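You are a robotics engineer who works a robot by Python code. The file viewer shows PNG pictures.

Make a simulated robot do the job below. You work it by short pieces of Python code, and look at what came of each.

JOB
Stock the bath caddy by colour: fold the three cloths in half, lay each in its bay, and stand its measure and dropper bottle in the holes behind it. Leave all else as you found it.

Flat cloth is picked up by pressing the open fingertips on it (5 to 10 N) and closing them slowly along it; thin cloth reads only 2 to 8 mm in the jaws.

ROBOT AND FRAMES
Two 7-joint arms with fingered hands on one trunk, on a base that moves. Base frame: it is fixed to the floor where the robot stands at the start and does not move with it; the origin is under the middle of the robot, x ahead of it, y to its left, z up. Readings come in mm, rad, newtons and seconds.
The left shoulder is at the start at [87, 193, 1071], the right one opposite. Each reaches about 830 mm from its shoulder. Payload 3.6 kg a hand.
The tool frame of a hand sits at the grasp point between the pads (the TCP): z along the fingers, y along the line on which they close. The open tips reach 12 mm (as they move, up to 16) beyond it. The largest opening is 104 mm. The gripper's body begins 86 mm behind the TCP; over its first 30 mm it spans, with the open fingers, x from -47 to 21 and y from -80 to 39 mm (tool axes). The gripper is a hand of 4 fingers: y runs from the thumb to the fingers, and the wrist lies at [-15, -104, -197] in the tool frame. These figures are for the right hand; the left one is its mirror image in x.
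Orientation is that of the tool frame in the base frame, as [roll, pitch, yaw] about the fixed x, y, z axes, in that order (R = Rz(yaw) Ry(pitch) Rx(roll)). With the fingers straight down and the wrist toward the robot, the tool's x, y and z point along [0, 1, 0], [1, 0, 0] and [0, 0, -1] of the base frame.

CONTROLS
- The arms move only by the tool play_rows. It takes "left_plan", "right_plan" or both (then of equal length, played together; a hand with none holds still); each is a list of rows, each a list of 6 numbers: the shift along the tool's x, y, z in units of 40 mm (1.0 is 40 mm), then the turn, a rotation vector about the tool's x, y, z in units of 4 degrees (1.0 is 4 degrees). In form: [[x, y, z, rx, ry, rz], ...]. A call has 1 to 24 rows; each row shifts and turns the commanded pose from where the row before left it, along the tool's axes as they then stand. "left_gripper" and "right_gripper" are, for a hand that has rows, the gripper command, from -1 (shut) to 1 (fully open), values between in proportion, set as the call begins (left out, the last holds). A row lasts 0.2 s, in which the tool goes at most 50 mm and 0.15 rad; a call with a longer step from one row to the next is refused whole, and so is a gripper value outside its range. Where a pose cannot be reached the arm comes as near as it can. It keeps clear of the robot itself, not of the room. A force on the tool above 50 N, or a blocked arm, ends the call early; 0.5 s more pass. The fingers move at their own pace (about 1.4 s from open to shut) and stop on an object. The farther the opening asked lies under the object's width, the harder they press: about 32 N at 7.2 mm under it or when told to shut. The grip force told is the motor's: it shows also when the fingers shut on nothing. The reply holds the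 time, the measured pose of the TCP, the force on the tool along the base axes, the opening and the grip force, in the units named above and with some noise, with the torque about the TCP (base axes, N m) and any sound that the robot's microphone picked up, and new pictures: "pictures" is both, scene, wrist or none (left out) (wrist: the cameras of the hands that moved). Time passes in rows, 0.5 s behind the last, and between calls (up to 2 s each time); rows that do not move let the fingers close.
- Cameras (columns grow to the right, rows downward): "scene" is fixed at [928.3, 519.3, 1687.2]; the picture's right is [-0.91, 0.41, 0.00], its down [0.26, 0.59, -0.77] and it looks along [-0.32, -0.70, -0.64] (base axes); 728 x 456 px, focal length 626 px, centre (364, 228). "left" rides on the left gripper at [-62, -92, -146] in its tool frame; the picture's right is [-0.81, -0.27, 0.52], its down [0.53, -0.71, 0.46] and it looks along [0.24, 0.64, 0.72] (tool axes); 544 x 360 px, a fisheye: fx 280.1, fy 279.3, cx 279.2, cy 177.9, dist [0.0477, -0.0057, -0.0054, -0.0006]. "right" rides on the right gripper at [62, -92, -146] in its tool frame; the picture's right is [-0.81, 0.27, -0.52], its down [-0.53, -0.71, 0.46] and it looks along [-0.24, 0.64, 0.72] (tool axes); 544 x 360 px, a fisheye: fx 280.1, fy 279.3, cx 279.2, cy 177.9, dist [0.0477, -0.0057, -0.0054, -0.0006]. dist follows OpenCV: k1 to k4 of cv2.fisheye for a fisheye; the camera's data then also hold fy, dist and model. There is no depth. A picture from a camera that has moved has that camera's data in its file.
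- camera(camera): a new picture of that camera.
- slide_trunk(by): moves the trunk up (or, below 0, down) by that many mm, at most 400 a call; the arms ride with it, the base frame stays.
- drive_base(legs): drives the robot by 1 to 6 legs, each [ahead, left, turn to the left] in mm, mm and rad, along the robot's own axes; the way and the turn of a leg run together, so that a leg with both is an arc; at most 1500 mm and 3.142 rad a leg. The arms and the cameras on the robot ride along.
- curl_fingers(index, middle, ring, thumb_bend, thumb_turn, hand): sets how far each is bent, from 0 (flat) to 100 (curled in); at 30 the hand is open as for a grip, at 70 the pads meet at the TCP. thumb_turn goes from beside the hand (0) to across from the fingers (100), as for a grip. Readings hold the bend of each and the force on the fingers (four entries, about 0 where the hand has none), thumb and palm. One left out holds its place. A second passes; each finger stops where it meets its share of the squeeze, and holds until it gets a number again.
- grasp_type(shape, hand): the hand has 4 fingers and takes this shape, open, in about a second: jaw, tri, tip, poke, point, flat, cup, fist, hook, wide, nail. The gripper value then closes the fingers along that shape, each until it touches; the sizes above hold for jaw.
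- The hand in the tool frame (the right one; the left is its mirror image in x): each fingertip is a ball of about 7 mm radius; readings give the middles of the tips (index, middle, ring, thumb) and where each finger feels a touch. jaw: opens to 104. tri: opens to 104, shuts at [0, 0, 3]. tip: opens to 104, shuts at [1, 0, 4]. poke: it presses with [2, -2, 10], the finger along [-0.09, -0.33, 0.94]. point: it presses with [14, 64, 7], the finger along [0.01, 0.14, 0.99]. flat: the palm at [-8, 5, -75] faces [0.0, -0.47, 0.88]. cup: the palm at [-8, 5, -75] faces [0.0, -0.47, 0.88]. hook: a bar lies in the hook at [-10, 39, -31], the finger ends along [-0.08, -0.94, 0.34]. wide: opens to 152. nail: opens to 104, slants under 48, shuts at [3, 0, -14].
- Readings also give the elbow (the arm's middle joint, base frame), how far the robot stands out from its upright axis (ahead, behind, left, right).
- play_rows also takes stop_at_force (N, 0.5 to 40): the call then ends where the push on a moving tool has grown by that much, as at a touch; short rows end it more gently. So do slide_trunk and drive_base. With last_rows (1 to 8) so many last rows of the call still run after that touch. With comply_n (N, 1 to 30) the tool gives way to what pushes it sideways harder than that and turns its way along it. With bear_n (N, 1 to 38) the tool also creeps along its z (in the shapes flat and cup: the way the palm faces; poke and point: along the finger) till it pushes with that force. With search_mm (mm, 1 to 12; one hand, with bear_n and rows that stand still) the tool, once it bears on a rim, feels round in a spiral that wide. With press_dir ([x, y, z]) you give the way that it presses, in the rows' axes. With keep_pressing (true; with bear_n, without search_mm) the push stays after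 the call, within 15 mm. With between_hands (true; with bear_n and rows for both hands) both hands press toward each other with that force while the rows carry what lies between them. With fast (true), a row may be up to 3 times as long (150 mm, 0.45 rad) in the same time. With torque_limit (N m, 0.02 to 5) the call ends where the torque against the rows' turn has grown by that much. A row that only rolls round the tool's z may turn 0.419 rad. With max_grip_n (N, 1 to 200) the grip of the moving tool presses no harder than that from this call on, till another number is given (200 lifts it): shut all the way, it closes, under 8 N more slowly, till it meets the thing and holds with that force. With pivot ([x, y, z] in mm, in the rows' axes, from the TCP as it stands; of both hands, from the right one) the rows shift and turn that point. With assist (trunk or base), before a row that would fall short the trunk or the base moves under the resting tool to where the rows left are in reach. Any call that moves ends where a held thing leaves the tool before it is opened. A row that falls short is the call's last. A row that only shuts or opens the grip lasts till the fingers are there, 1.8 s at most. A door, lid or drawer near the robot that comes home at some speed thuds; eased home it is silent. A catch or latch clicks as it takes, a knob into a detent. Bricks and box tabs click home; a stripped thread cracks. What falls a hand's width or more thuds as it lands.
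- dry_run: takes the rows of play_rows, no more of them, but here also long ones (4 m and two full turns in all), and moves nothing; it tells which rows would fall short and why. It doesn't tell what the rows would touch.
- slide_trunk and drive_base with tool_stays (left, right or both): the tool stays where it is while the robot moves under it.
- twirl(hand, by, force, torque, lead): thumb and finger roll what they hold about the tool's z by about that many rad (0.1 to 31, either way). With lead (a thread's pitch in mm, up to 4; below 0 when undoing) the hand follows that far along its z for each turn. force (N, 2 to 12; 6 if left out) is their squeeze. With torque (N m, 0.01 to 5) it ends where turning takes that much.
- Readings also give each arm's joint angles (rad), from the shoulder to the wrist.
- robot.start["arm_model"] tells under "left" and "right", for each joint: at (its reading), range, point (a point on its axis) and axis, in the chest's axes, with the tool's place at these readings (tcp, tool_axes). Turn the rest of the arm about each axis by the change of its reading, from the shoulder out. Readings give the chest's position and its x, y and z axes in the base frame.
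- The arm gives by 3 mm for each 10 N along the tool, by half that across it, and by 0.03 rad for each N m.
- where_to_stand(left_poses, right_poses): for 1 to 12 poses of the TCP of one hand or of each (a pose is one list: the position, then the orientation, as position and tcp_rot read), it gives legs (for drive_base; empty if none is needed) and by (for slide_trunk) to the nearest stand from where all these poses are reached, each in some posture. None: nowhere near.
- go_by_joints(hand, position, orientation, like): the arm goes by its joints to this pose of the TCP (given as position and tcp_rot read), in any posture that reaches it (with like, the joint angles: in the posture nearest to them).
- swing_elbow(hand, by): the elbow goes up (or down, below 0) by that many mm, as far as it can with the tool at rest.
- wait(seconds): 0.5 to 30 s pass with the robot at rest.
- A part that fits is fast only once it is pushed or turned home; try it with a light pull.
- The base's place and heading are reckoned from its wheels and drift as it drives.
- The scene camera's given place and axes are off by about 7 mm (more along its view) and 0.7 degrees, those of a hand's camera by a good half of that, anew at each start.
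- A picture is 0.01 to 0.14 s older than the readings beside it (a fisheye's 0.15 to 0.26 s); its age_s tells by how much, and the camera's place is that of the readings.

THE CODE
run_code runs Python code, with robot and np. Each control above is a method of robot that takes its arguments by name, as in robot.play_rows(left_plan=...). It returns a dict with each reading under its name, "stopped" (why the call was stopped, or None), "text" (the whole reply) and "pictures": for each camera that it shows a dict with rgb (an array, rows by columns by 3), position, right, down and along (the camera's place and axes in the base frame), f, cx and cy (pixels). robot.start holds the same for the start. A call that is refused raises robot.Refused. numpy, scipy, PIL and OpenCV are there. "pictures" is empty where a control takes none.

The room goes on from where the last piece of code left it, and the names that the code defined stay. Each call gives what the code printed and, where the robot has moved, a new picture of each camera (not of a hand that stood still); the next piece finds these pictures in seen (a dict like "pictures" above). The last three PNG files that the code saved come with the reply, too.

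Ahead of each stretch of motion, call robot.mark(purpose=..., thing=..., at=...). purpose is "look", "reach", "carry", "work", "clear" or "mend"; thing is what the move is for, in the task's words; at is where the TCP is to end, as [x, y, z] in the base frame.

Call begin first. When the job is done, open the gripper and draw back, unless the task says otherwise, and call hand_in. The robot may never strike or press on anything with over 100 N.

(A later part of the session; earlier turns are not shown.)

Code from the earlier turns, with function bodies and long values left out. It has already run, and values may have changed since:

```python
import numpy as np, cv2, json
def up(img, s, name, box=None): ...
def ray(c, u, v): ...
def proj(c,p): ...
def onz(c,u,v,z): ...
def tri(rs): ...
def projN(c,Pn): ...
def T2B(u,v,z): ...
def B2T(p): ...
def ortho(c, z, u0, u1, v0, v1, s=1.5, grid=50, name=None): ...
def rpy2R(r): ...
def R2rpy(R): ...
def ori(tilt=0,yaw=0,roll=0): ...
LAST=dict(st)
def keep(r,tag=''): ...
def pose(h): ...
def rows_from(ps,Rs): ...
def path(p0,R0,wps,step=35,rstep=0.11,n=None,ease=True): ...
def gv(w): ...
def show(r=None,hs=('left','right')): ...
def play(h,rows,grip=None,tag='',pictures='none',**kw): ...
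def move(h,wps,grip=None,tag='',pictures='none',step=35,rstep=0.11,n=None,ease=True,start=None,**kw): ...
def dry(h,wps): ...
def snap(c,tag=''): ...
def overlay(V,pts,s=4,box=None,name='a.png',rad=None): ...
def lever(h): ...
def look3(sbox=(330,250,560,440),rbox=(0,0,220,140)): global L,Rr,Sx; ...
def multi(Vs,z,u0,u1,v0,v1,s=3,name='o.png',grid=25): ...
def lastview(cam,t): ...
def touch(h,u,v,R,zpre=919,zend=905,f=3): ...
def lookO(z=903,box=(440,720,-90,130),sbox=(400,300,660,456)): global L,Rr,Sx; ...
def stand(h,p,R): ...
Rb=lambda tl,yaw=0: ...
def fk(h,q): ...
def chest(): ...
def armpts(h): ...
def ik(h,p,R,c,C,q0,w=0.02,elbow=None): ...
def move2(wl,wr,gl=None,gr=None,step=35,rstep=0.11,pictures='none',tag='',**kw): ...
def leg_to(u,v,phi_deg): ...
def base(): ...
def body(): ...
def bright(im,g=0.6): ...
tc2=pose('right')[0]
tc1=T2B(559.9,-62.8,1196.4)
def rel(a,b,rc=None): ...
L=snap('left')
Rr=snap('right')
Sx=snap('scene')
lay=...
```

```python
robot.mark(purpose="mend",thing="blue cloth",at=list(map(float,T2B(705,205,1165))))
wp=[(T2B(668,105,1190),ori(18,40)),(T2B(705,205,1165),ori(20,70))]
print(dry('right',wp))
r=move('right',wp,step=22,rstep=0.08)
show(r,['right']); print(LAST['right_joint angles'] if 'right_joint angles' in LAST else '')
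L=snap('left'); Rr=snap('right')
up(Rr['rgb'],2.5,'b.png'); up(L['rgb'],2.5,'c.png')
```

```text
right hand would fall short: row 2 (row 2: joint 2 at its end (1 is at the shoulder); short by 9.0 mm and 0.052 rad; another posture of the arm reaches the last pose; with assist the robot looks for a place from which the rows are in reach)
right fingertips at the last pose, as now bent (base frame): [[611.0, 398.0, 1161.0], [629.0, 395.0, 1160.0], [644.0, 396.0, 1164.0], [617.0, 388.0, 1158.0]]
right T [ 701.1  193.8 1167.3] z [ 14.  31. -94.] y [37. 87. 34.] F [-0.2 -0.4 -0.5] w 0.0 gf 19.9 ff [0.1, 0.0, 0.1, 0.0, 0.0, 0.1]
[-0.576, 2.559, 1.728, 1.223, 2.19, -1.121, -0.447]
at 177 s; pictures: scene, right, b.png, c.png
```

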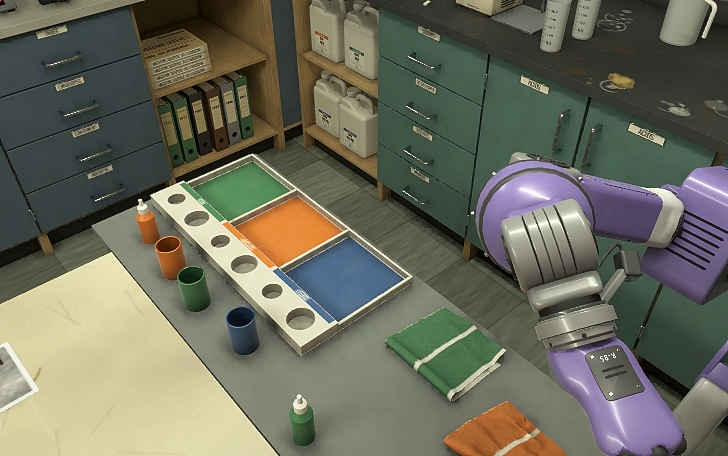

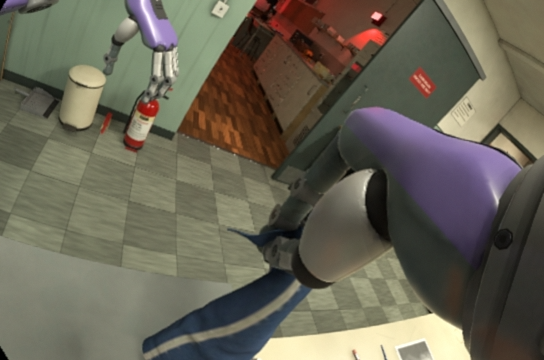

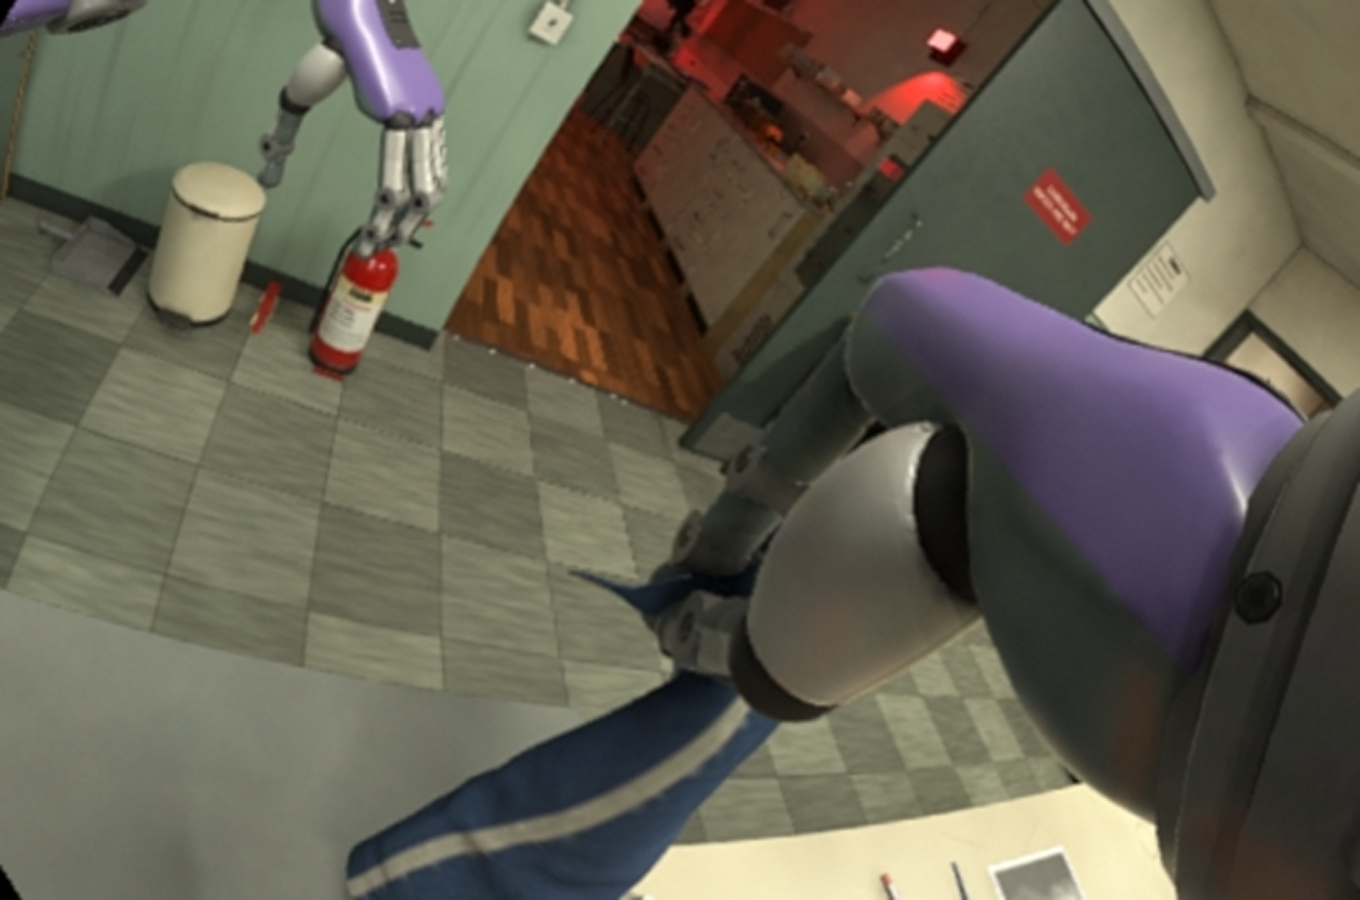

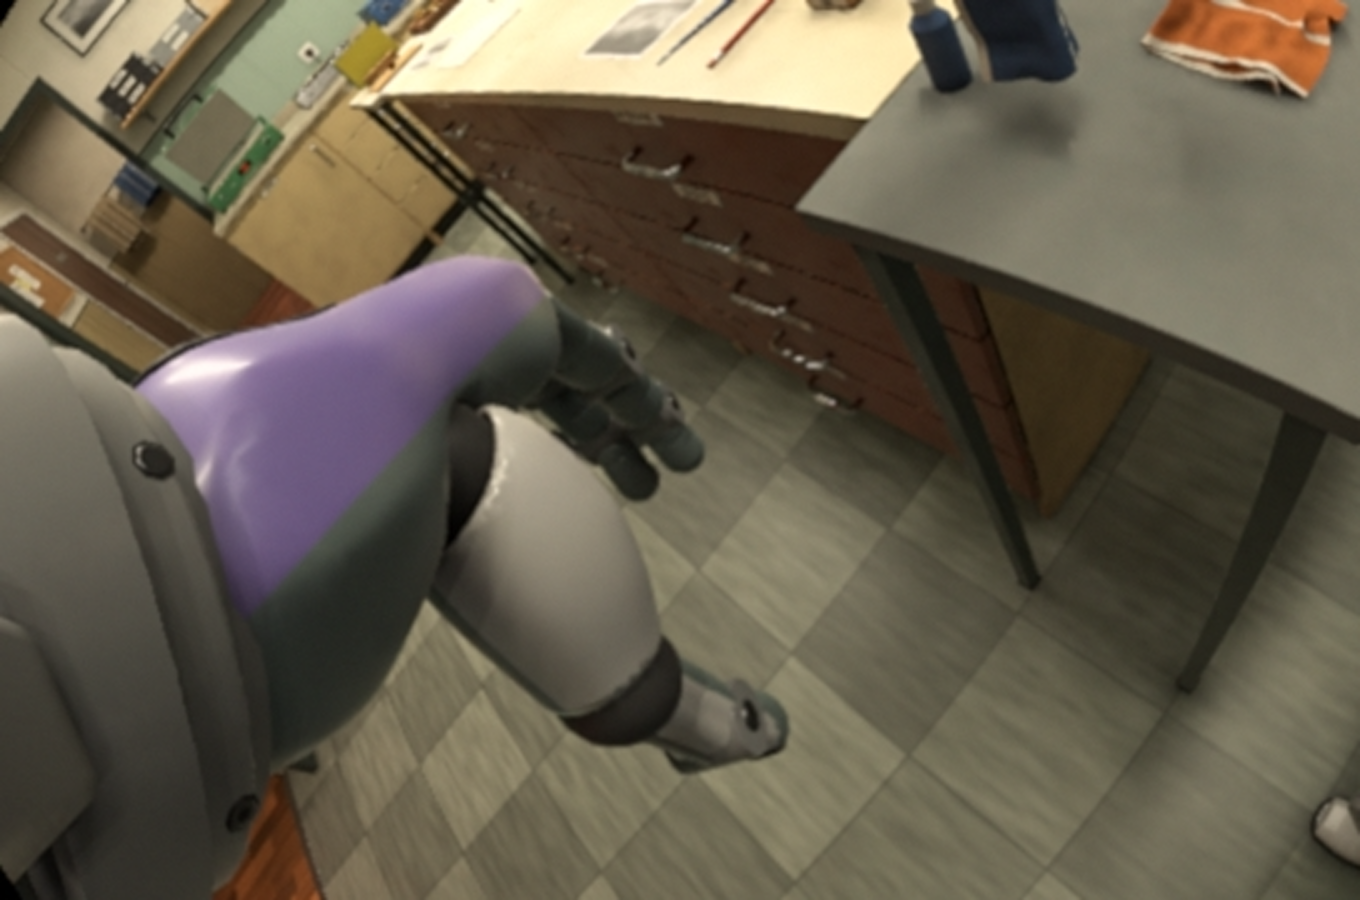

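```python
up(L['rgb'],8,'c.png',(350,0,470,80))
p,e=tri([ray(Rr,352/2.5,890/2.5),ray(L,1076/2.5,50/2.5)]); print(B2T(p),e)
for px in [(985,82),(1030,80),(1070,78)]:
    print(px,[np.round(B2T(onz(L,px[0]/2.5,px[1]/2.5,z))) for z in (925,935,945)])
print('bottle',B2T(onz(L,955/2.5,84/2.5,901)))
for px in [(798,208),(1000,300),(1340,405)]:
    print('edge',B2T(onz(L,px[0]/2.5,px[1]/2.5,901)))
for px in [(1145,42),(1305,95)]:
    print('orange',B2T(onz(L,px[0]/2.5,px[1]/2.5,903)))
```

```text
[667.5 166.3 951. ] [2.3, 2.3]
(985, 82) [array([737., 179., 925.]), array([728., 191., 935.]), array([718., 203., 945.])]
(1030, 80) [array([707., 171., 925.]), array([698., 183., 935.]), array([690., 195., 945.])]
(1070, 78) [array([681., 162., 925.]), array([674., 175., 935.]), array([666., 187., 945.])]
bottle [783. 158. 901.]
edge [827.3 306.5 901. ]
edge [649.6 325.6 901. ]
edge [467.5 305.6 901. ]
orange [662.7  79.8 903. ]
orange [543.  100.8 903. ]
at 177 s; pictures: c.png
```

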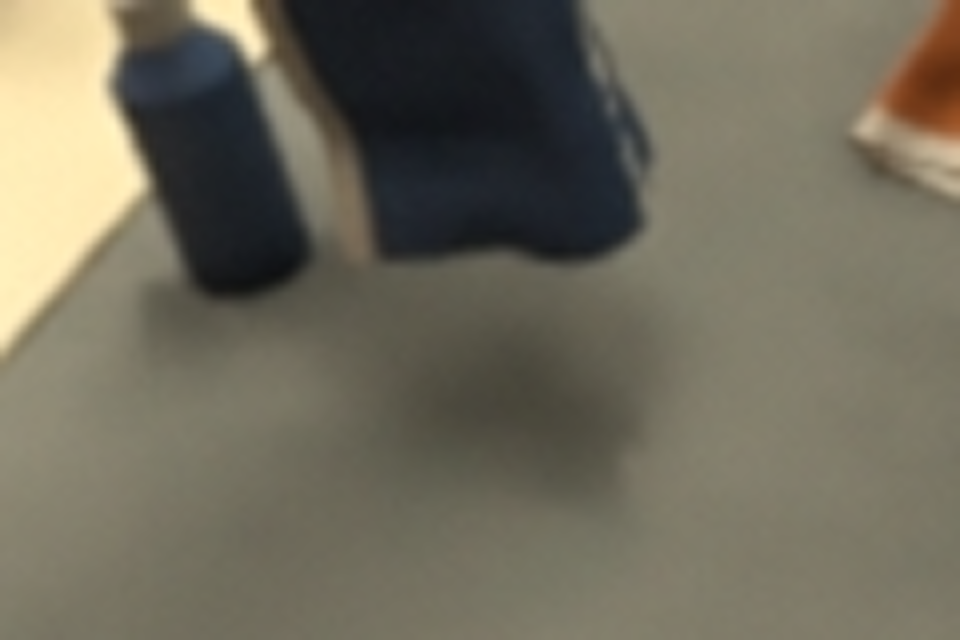

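```python
print({k:LAST[k] for k in LAST if 'stand' in k or 'out' in k})
for tl,yw in [(20,66),(25,66),(30,66),(30,60),(25,55)]:
    lay=[(T2B(745,230,1140),ori(tl,yw)),(T2B(735,232,1120),ori(tl,yw)),(T2B(650,235,1070),ori(tl-5,yw)),(T2B(560,238,1000),ori(tl-10,yw)),(T2B(505,240,930),ori(5,yw-10))]
    print(tl,yw,dry('right',lay).split('\n')[0][:300])
```

```text
{'stands out': [649.0, 284.0, 556.0, 411.0], "left joints allow a turn about the tool's z of": [2.094, -1.745], "right joints allow a turn about the tool's z of": [1.047, 0.0], 'right hand out of reach, approached as far as the arm can': 'row 15 (row 15: joint 2 at its end (1 is at the shoulder); short by 6.0 mm and 0.035 rad)'}
20 66 right hand would fall short: row 1, 2 (row 1: joint 2 at its end (1 is at the shoulder); short by 60.0 mm and 0.017 rad; another posture of the arm reaches the last pose; with assist the robot looks for a place from which the rows are in reach)
25 66 right hand would fall short: row 1, 2 (row 1: joint 2 at its end (1 is at the shoulder); short by 58.0 mm and 0.087 rad; another posture of the arm reaches the last pose; with assist the robot looks for a place from which the rows are in reach)
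30 66 right hand would fall short: row 1 (row 1: joint 2 at its end (1 is at the shoulder); short by 48.0 mm and 0.122 rad; another posture of the arm reaches the last pose; with assist the robot looks for a place from which the rows are in reach)
30 60 every row is in reach
25 55 right hand would fall short: row 1 (row 1: joint 2 at its end (1 is at the shoulder); short by 43.0 mm and 0.14 rad; another posture of the arm reaches the last pose; with assist the robot looks for a place from which the rows are in reach)
at 180 s; pictures: scene
```

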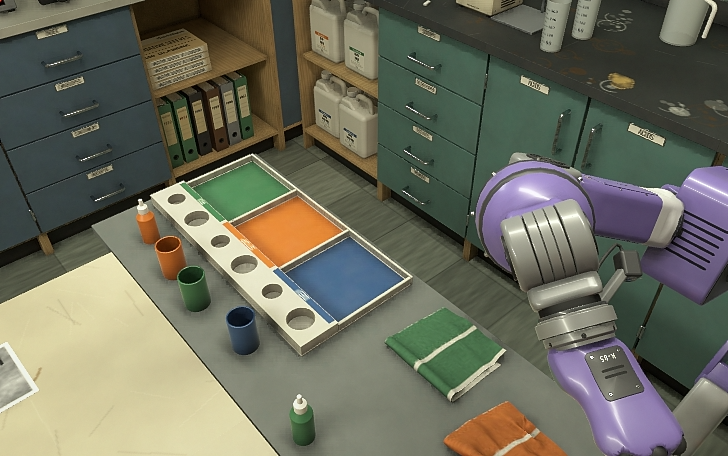

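```python
p,R=pose('right')
for wp in ([(T2B(738,226,1140),ori(30,60)),(T2B(728,230,1115),ori(30,60)),(T2B(675,234,1085),ori(27,60))],
           [(T2B(738,226,1140),ori(32,62)),(T2B(728,230,1115),ori(32,62)),(T2B(675,234,1085),ori(27,62))]):
    rows=path(p,R,wp,14,0.06,None,True); print(len(rows))
    print(robot.dry_run(right_plan=rows)['text'].split('\n')[0][:400])
```

```text
13
right hand would fall short: row 2, 3 (row 2: joint 2 at its end (1 is at the shoulder); short by 8.0 mm and 0.017 rad; another posture of the arm reaches the last pose; with assist the robot looks for a place from which the rows are in reach)
13
right hand would fall short: row 2 (row 2: joint 2 at its end (1 is at the shoulder); short by 14.0 mm and 0.035 rad; another posture of the arm reaches the last pose; with assist the robot looks for a place from which the rows are in reach)
at 180 s; pictures: scene
```

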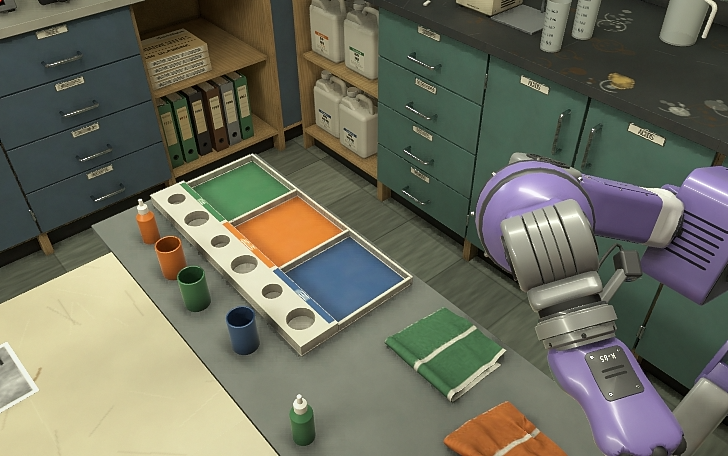

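```python
robot.mark(purpose="mend",thing="blue cloth",at=list(map(float,T2B(660,234,1075))))
wp=[(T2B(712,204,1158),ori(28,62)),(T2B(738,224,1138),ori(30,60)),(T2B(725,230,1112),ori(30,60)),(T2B(660,234,1075),ori(26,60))]
r=move('right',wp,step=14,rstep=0.06)
show(r,['right']); print(LAST['right_joint angles'] if 'right_joint angles' in LAST else '')
L=snap('left'); Rr=snap('right')
up(Rr['rgb'],2.5,'b.png'); up(L['rgb'],6,'c.png',(320,0,544,150))
```

```text
right T [ 659.3  235.4 1074.2] z [ 22.  38. -90.] y [46. 77. 44.] F [-0.3 -1.   0. ] w 0.0 gf 19.7 ff [0.0, 0.0, 0.1, 0.0, 0.1, 0.0]
[-0.597, 2.368, 1.504, 1.794, 1.888, -0.604, -0.005]
at 184 s; pictures: scene, right, b.png, c.png
```

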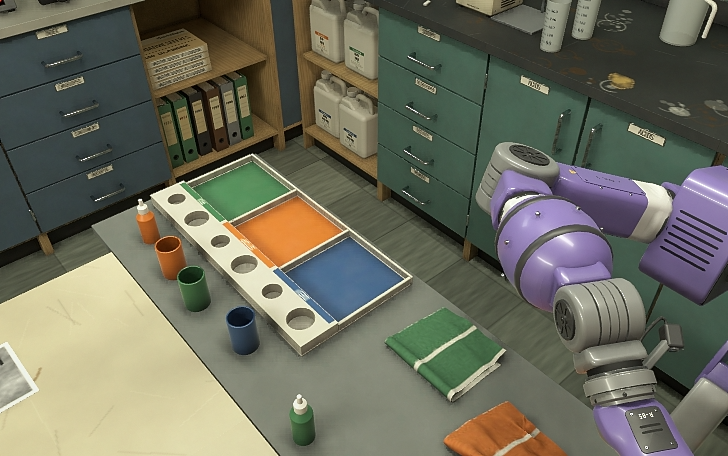

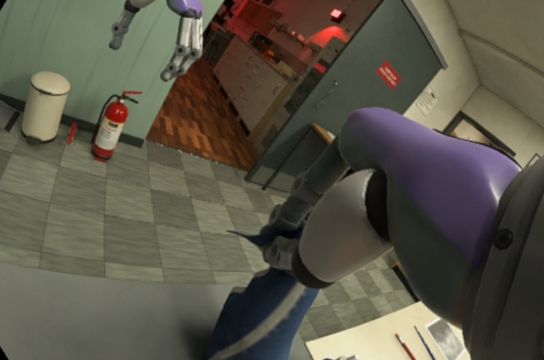

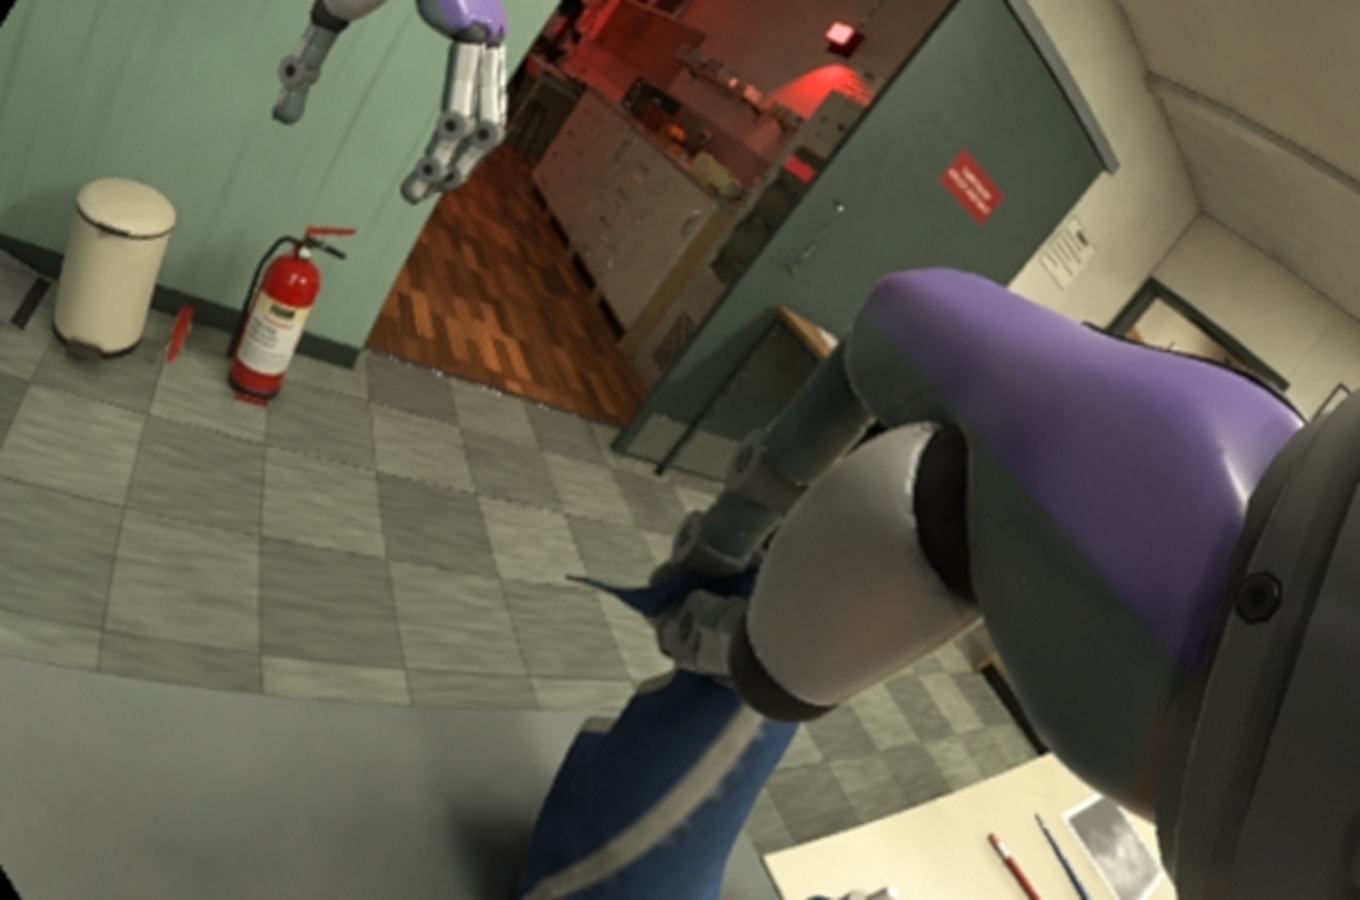

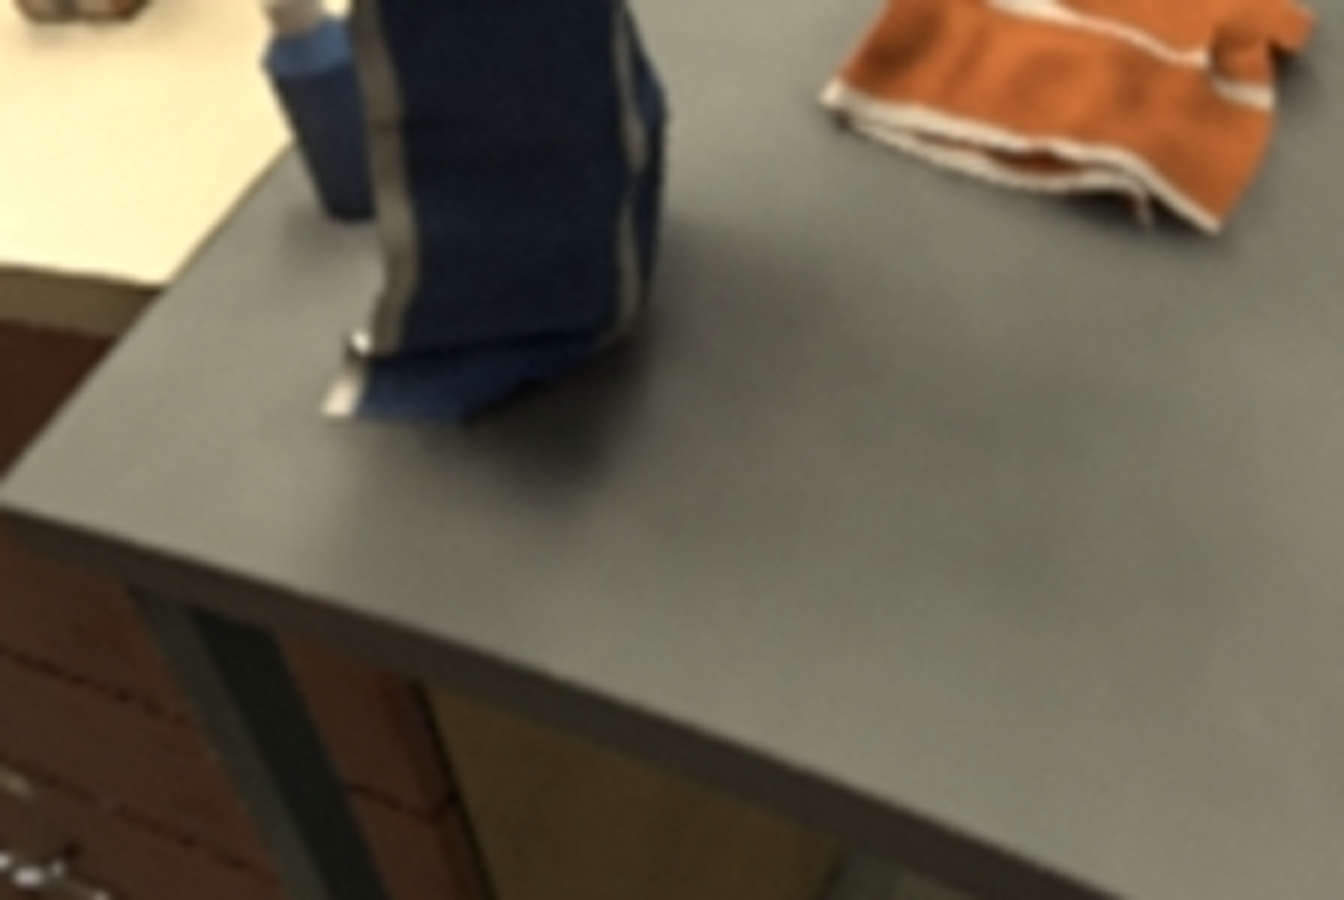

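```python
print('corner',B2T(onz(L,340/6+320,410/6,903)),B2T(onz(L,465/6+320,420/6,903)),B2T(onz(L,625/6+320,345/6,903)))
wp=[(T2B(590,234,1025),ori(18,52)),(T2B(540,236,972),ori(8,44))]
p,R=pose('right'); rows=path(p,R,wp+[(T2B(515,238,930),ori(3,40))],16,0.06,None,True); print(len(rows),robot.dry_run(right_plan=rows)['text'].split('\n')[0][:400])
robot.mark(purpose="mend",thing="blue cloth",at=list(map(float,T2B(540,236,972))))
r=move('right',wp,step=16,rstep=0.06)
show(r,['right']); print(LAST['right_joint angles'] if 'right_joint angles' in LAST else '')
L=snap('left'); Rr=snap('right')
up(Rr['rgb'],2.5,'b.png'); up(L['rgb'],6,'c.png',(320,0,544,150))
```

```text
corner [739.4 247.4 903. ] [702.8 240.9 903. ] [674.8 201.5 903. ]
15 every row is in reach
right T [539.4 235.2 974.5] z [ 10.   9. -99.] y [71. 69. 14.] F [ 0.1 -0.  -1.4] w 0.0 gf 19.8 ff [0.0, 0.1, 0.0, 0.0, 0.1, 0.0]
[-0.398, 2.428, 1.279, 2.295, 1.3, -0.85, 1.026]
at 187 s; pictures: scene, right, b.png, c.png
```

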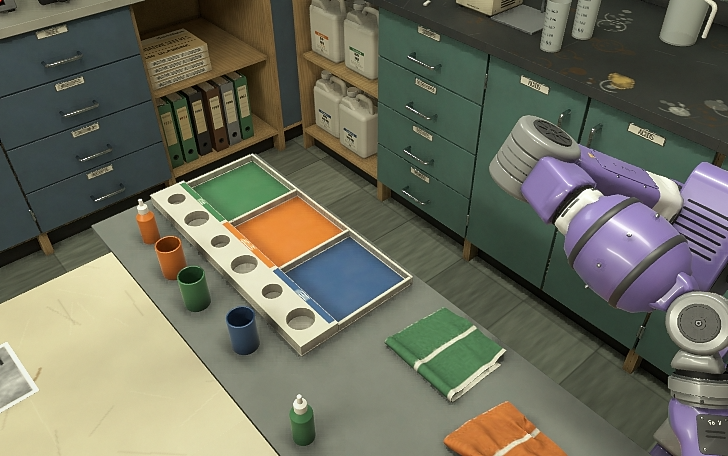

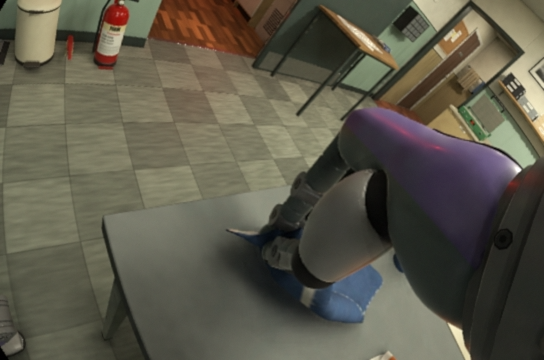

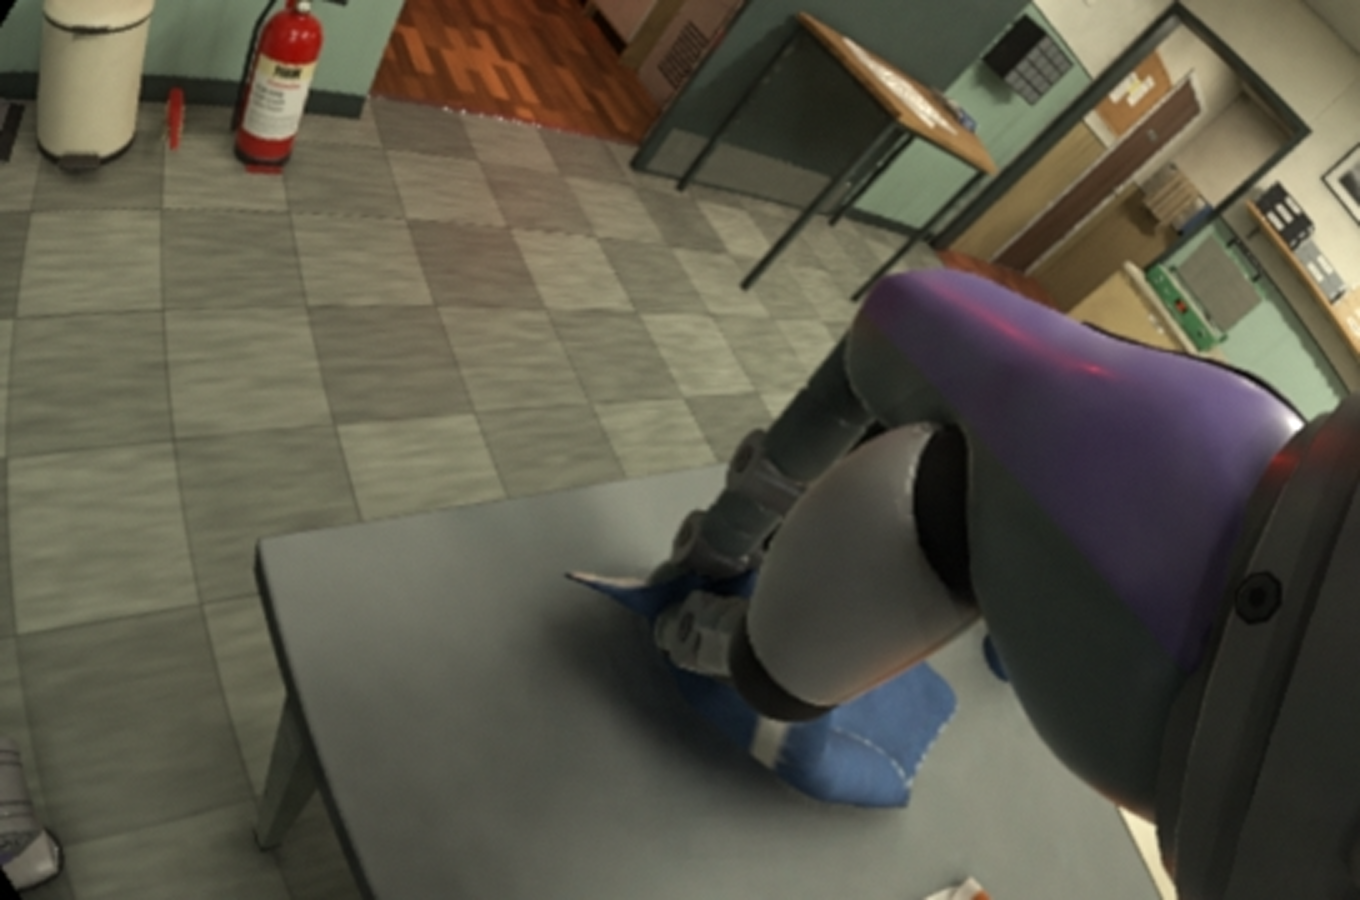

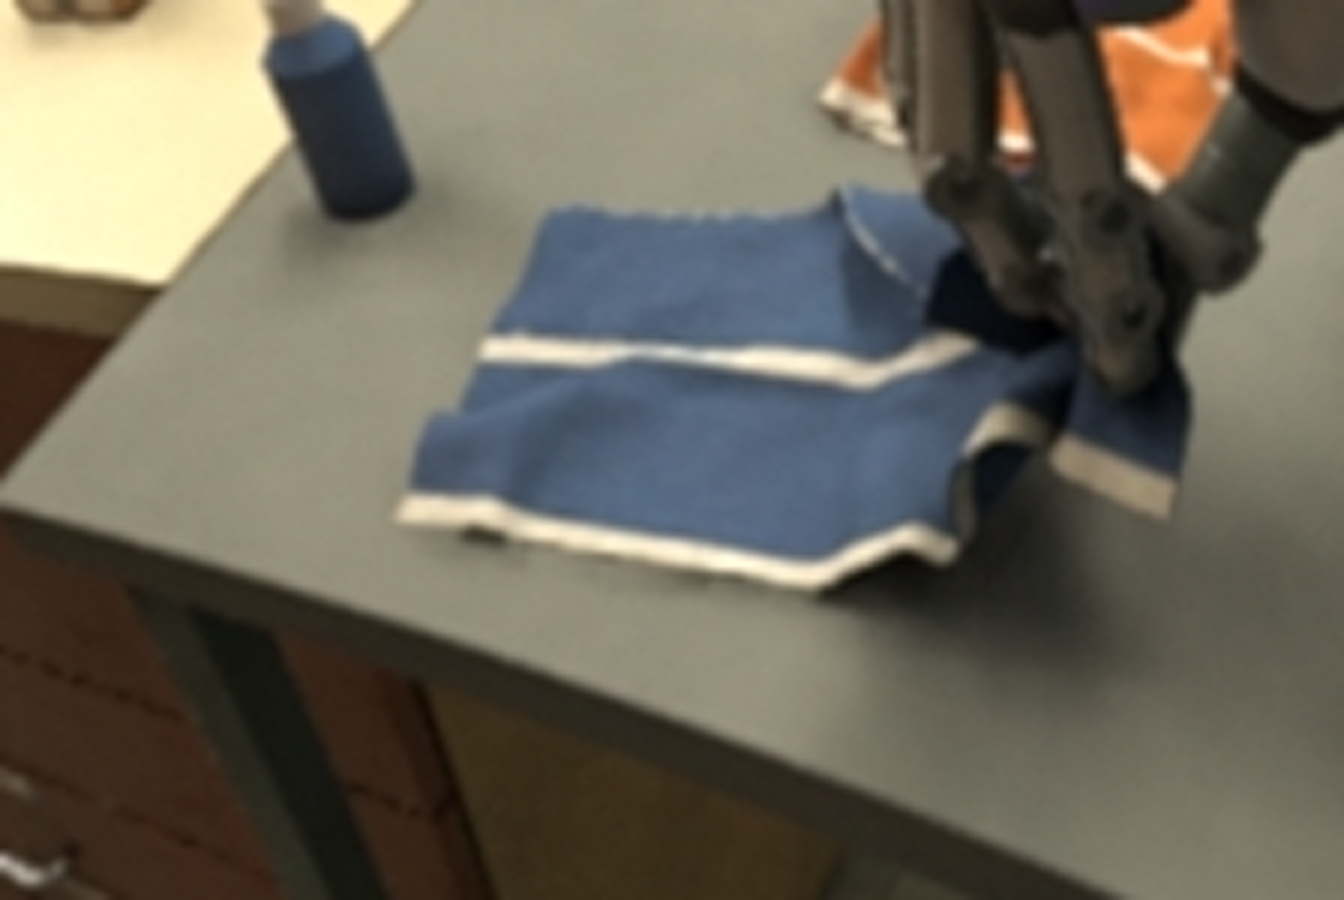

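```python
Sx=snap('scene')
multi([L,Rr],903,430,800,80,320,s=2.6)
up(Rr['rgb'],7,'b.png',(200,190,410,350))
print(LAST['right_fingertips'])
tips=np.array(LAST['right_fingertips']); print([np.round(B2T(t)) for t in tips])
```

```text
[[6.2, -1.6, 3.0], [-11.7, -2.7, 2.8], [-27.6, 0.0, -0.3], [-0.6, -9.7, 1.2]]
[array([ 5., -3.,  3.]), array([-12.,   1.,   3.]), array([-26.,   8.,  -0.]), array([-3., -9.,  1.])]
at 187 s; pictures: o.png, b.png
```

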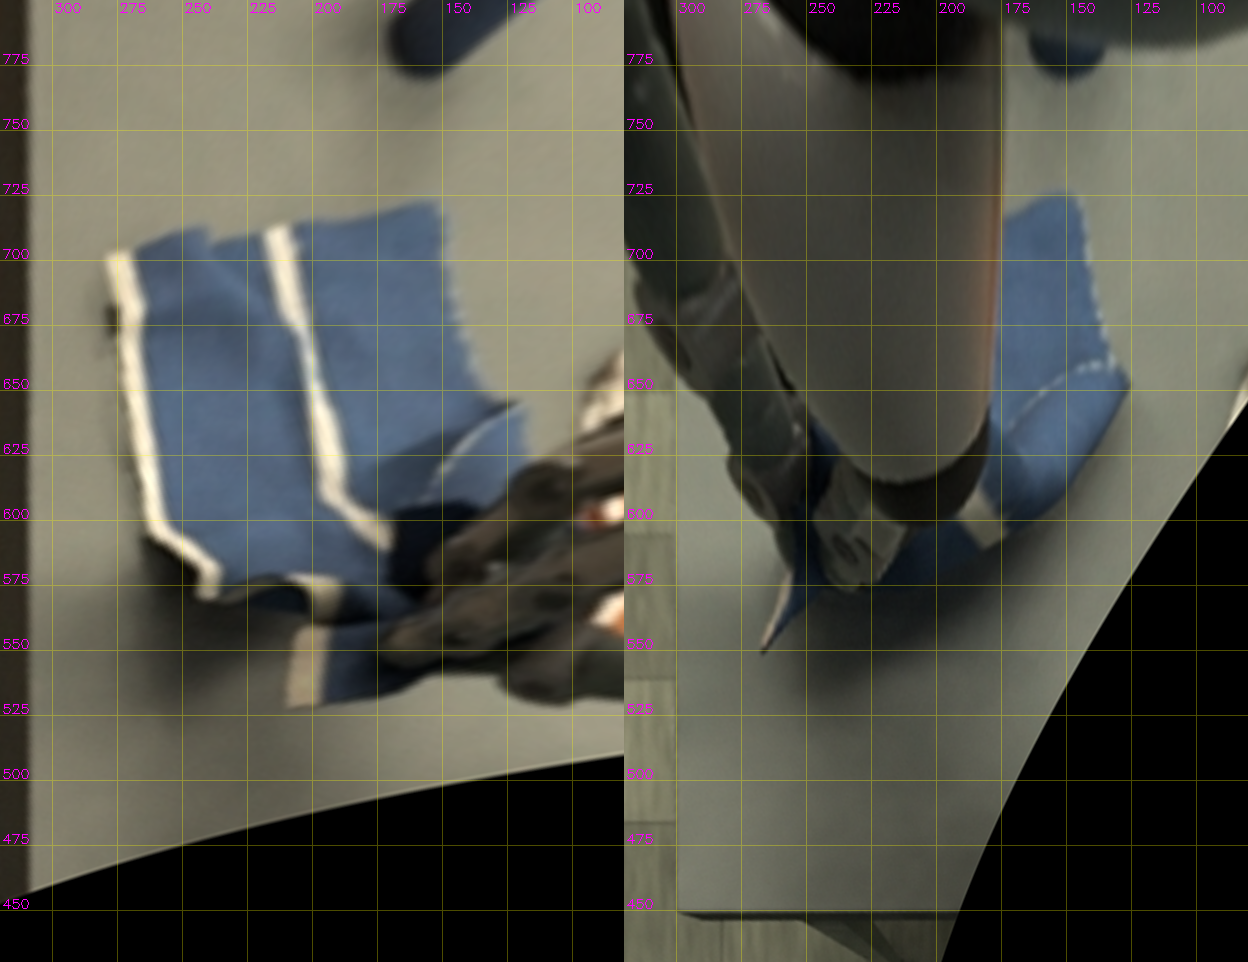

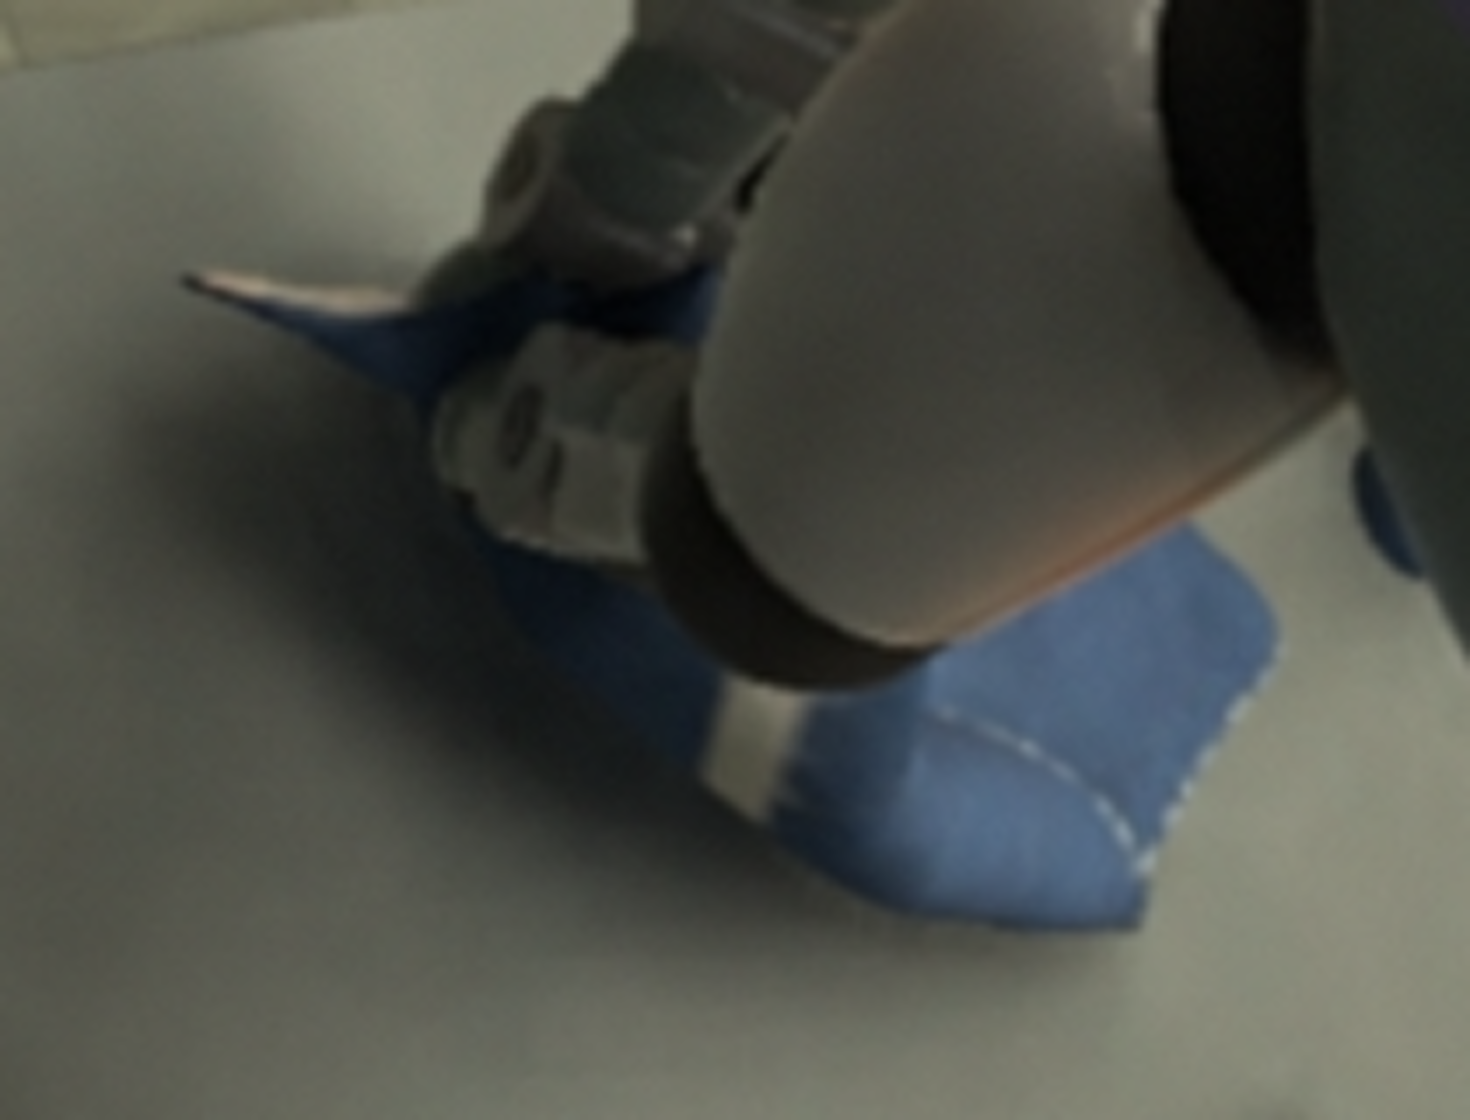

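```python
p,R=pose('right')
c,e=tri([ray(L,320+1170/6,515/6),ray(Rr,200+185/7,190+280/7)]); print(B2T(c),e,np.round(R.T@(c-p)))
c,e=tri([ray(L,320+1055/6,460/6),ray(Rr,200+400/7,190+297/7)]); print(B2T(c),e,np.round(R.T@(c-p)))
c,e=tri([ray(L,320+842/6,190/6),ray(Rr,200+1140/7,190+865/7)]); print(B2T(c),e)
for yw in (10,0,-10):
  for tl in (0,10):
    wp=[(T2B(520,210,962),ori(tl,yw))]
    rows=path(p,R,wp,16,0.09,None,True); print(yw,tl,len(rows),robot.dry_run(right_plan=rows)['text'].split('\n')[0][:300])
```

```text
[518.8 252.8 948.8] [0.2, 0.2] [27. -6. 25.]
[544.9 245.8 946.2] [0.1, 0.1] [ 4.  7. 30.]
[635.7 140.2 920.2] [2.1, 2.1]
10 0 9 every row is in reach
10 10 9 every row is in reach
0 0 11 right hand would fall short: row 9 (row 9: joint 2 at its end (1 is at the shoulder); short by 3.0 mm and 0.07 rad; another posture of the arm reaches the last pose; with assist the robot looks for a place from which the rows are in reach)
0 10 11 right hand would fall short: row 9, 10 (row 9: joint 2 at its end (1 is at the shoulder); short by 3.0 mm and 0.087 rad; another posture of the arm reaches the last pose; with assist the robot looks for a place from which the rows are in reach)
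-10 0 13 right hand would fall short: row 9, 10, 11, 12 (row 9: joint 2 at its end (1 is at the shoulder); short by 2.0 mm and 0.07 rad; another posture of the arm reaches the last pose; with assist the robot looks for a place from which the rows are in reach)
-10 10 13 right hand would fall short: row 9, 10, 11, 12 (row 9: joint 2 at its end (1 is at the shoulder); short by 2.0 mm and 0.087 rad; another posture of the arm reaches the last pose; with assist the robot looks for a place from which the rows are in reach)
at 187 s; pictures: scene
```

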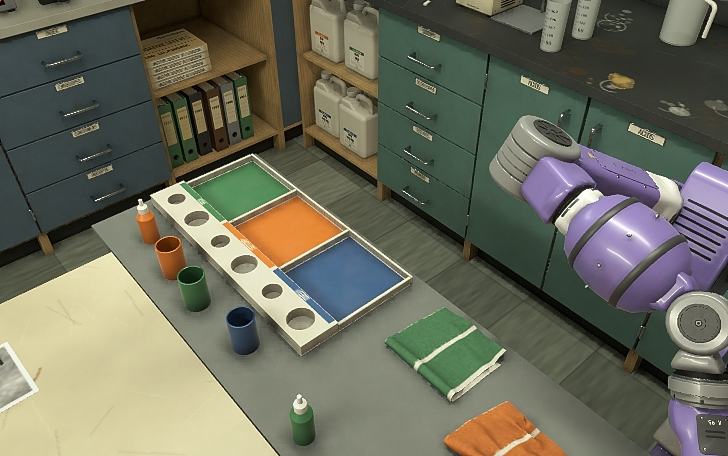

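```python
p,R=pose('right')
c,C=chest()
q0=np.array(LAST['right_joint angles'] if 'right_joint angles' in LAST else 0)
print([k for k in LAST if 'right' in k])
for tl,yw in ((35,80),(45,85),(45,95)):
    wp=[(T2B(520,222,965),ori(tl*.5,(yw+44)/2)),(T2B(500,215,945),ori(tl,yw))]
    rows=path(p,R,wp+[(T2B(440,205,950),ori(tl,yw))],16,0.09,None,True); print(yw,tl,len(rows),robot.dry_run(right_plan=rows)['text'].split('\n')[0][:300])
    for w in (wp[-1],(T2B(440,205,950),ori(tl,yw))):
        q,e,el=ik('right',w[0],w[1],c,C,q0); print(np.round(q,2),round(e,1),B2T(el), 'wrist',B2T(w[0]+w[1]@np.array([-15,-104,-197])),'cam',B2T(w[0]+w[1]@np.array([62,-92,-146])))
```

```text
['right_position', 'right_tcp_rot', 'right_force', 'right_torque', 'right_grip_width', 'right_grip_force', 'right_shape', 'right_bend', 'right_finger forces', 'right_fingertips', 'right_joint angles', 'right_elbow', 'right_mean force', "right joints allow a turn about the tool's z of", 'stopped in row 5 (right hand)', 'right hand out of reach, approached as far as the arm can']
80 35 15 every row is in reach
[-0.3  2.2  0.7  2.3  0.7  0.3  0.9] 0.0 [ 351.2 -206.9 1177.4] wrist [ 480.4   17.2 1046.7] cam [ 411.3   69.1 1011.8]
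[-0.7  1.9  1.1  2.5  2.3 -0.2 -0.8] 2.0 [ 303.1 -252.6 1096. ] wrist [ 420.4    7.2 1051.7] cam [ 351.3   59.1 1016.8]
85 45 17 every row is in reach
[-0.5  2.1  0.8  2.2  0.6  0.5  0.8] 0.0 [ 354.3 -220.3 1131.3] wrist [ 496.4    1.7 1010.8] cam [423.6  52.8 983.2]
[-0.4  1.9  0.7  2.4  0.5  0.4  0.8] 0.0 [ 310.8 -245.1 1126.1] wrist [ 436.4   -8.3 1015.8] cam [363.6  42.8 988.2]
95 45 19 every row is in reach
[-0.5  2.2  0.8  2.1  0.5  0.7  0.9] 0.0 [ 377.5 -199.4 1145.3] wrist [ 533.5    4.3 1010.8] cam [452.9  41.9 983.2]
[-0.4  2.1  0.7  2.3  0.4  0.6  0.9] 0.0 [ 337.9 -226.8 1145. ] wrist [ 473.5   -5.7 1015.8] cam [392.9  31.9 988.2]
at 187 s; pictures: scene
```

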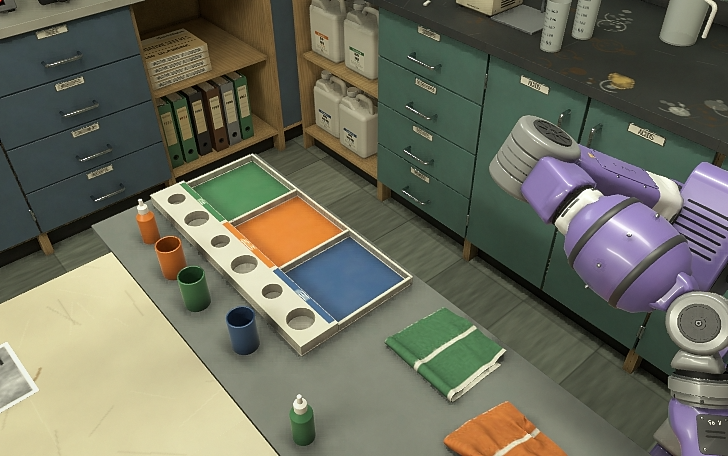

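```python
robot.mark(purpose="mend",thing="blue cloth",at=list(map(float,T2B(497,215,942))))
wp=[(T2B(520,222,963),ori(22,66)),(T2B(497,215,942),ori(45,90))]
r=move('right',wp,step=16,rstep=0.08,stop_at_force=None) if False else move('right',wp,step=16,rstep=0.08)
show(r,['right'])
L=snap('left'); Rr=snap('right')
up(Rr['rgb'],2.5,'b.png'); up(L['rgb'],6,'c.png',(320,0,544,150))
```

```text
right T [499.1 214.9 940.9] z [ -0.  70. -71.] y [-0. 71. 70.] F [-0.1  0.  -0.2] w 0.0 gf 20.3 ff [0.0, 0.0, 0.1, 0.1, 0.0, 0.0]
at 190 s; pictures: scene, right, b.png, c.png
```

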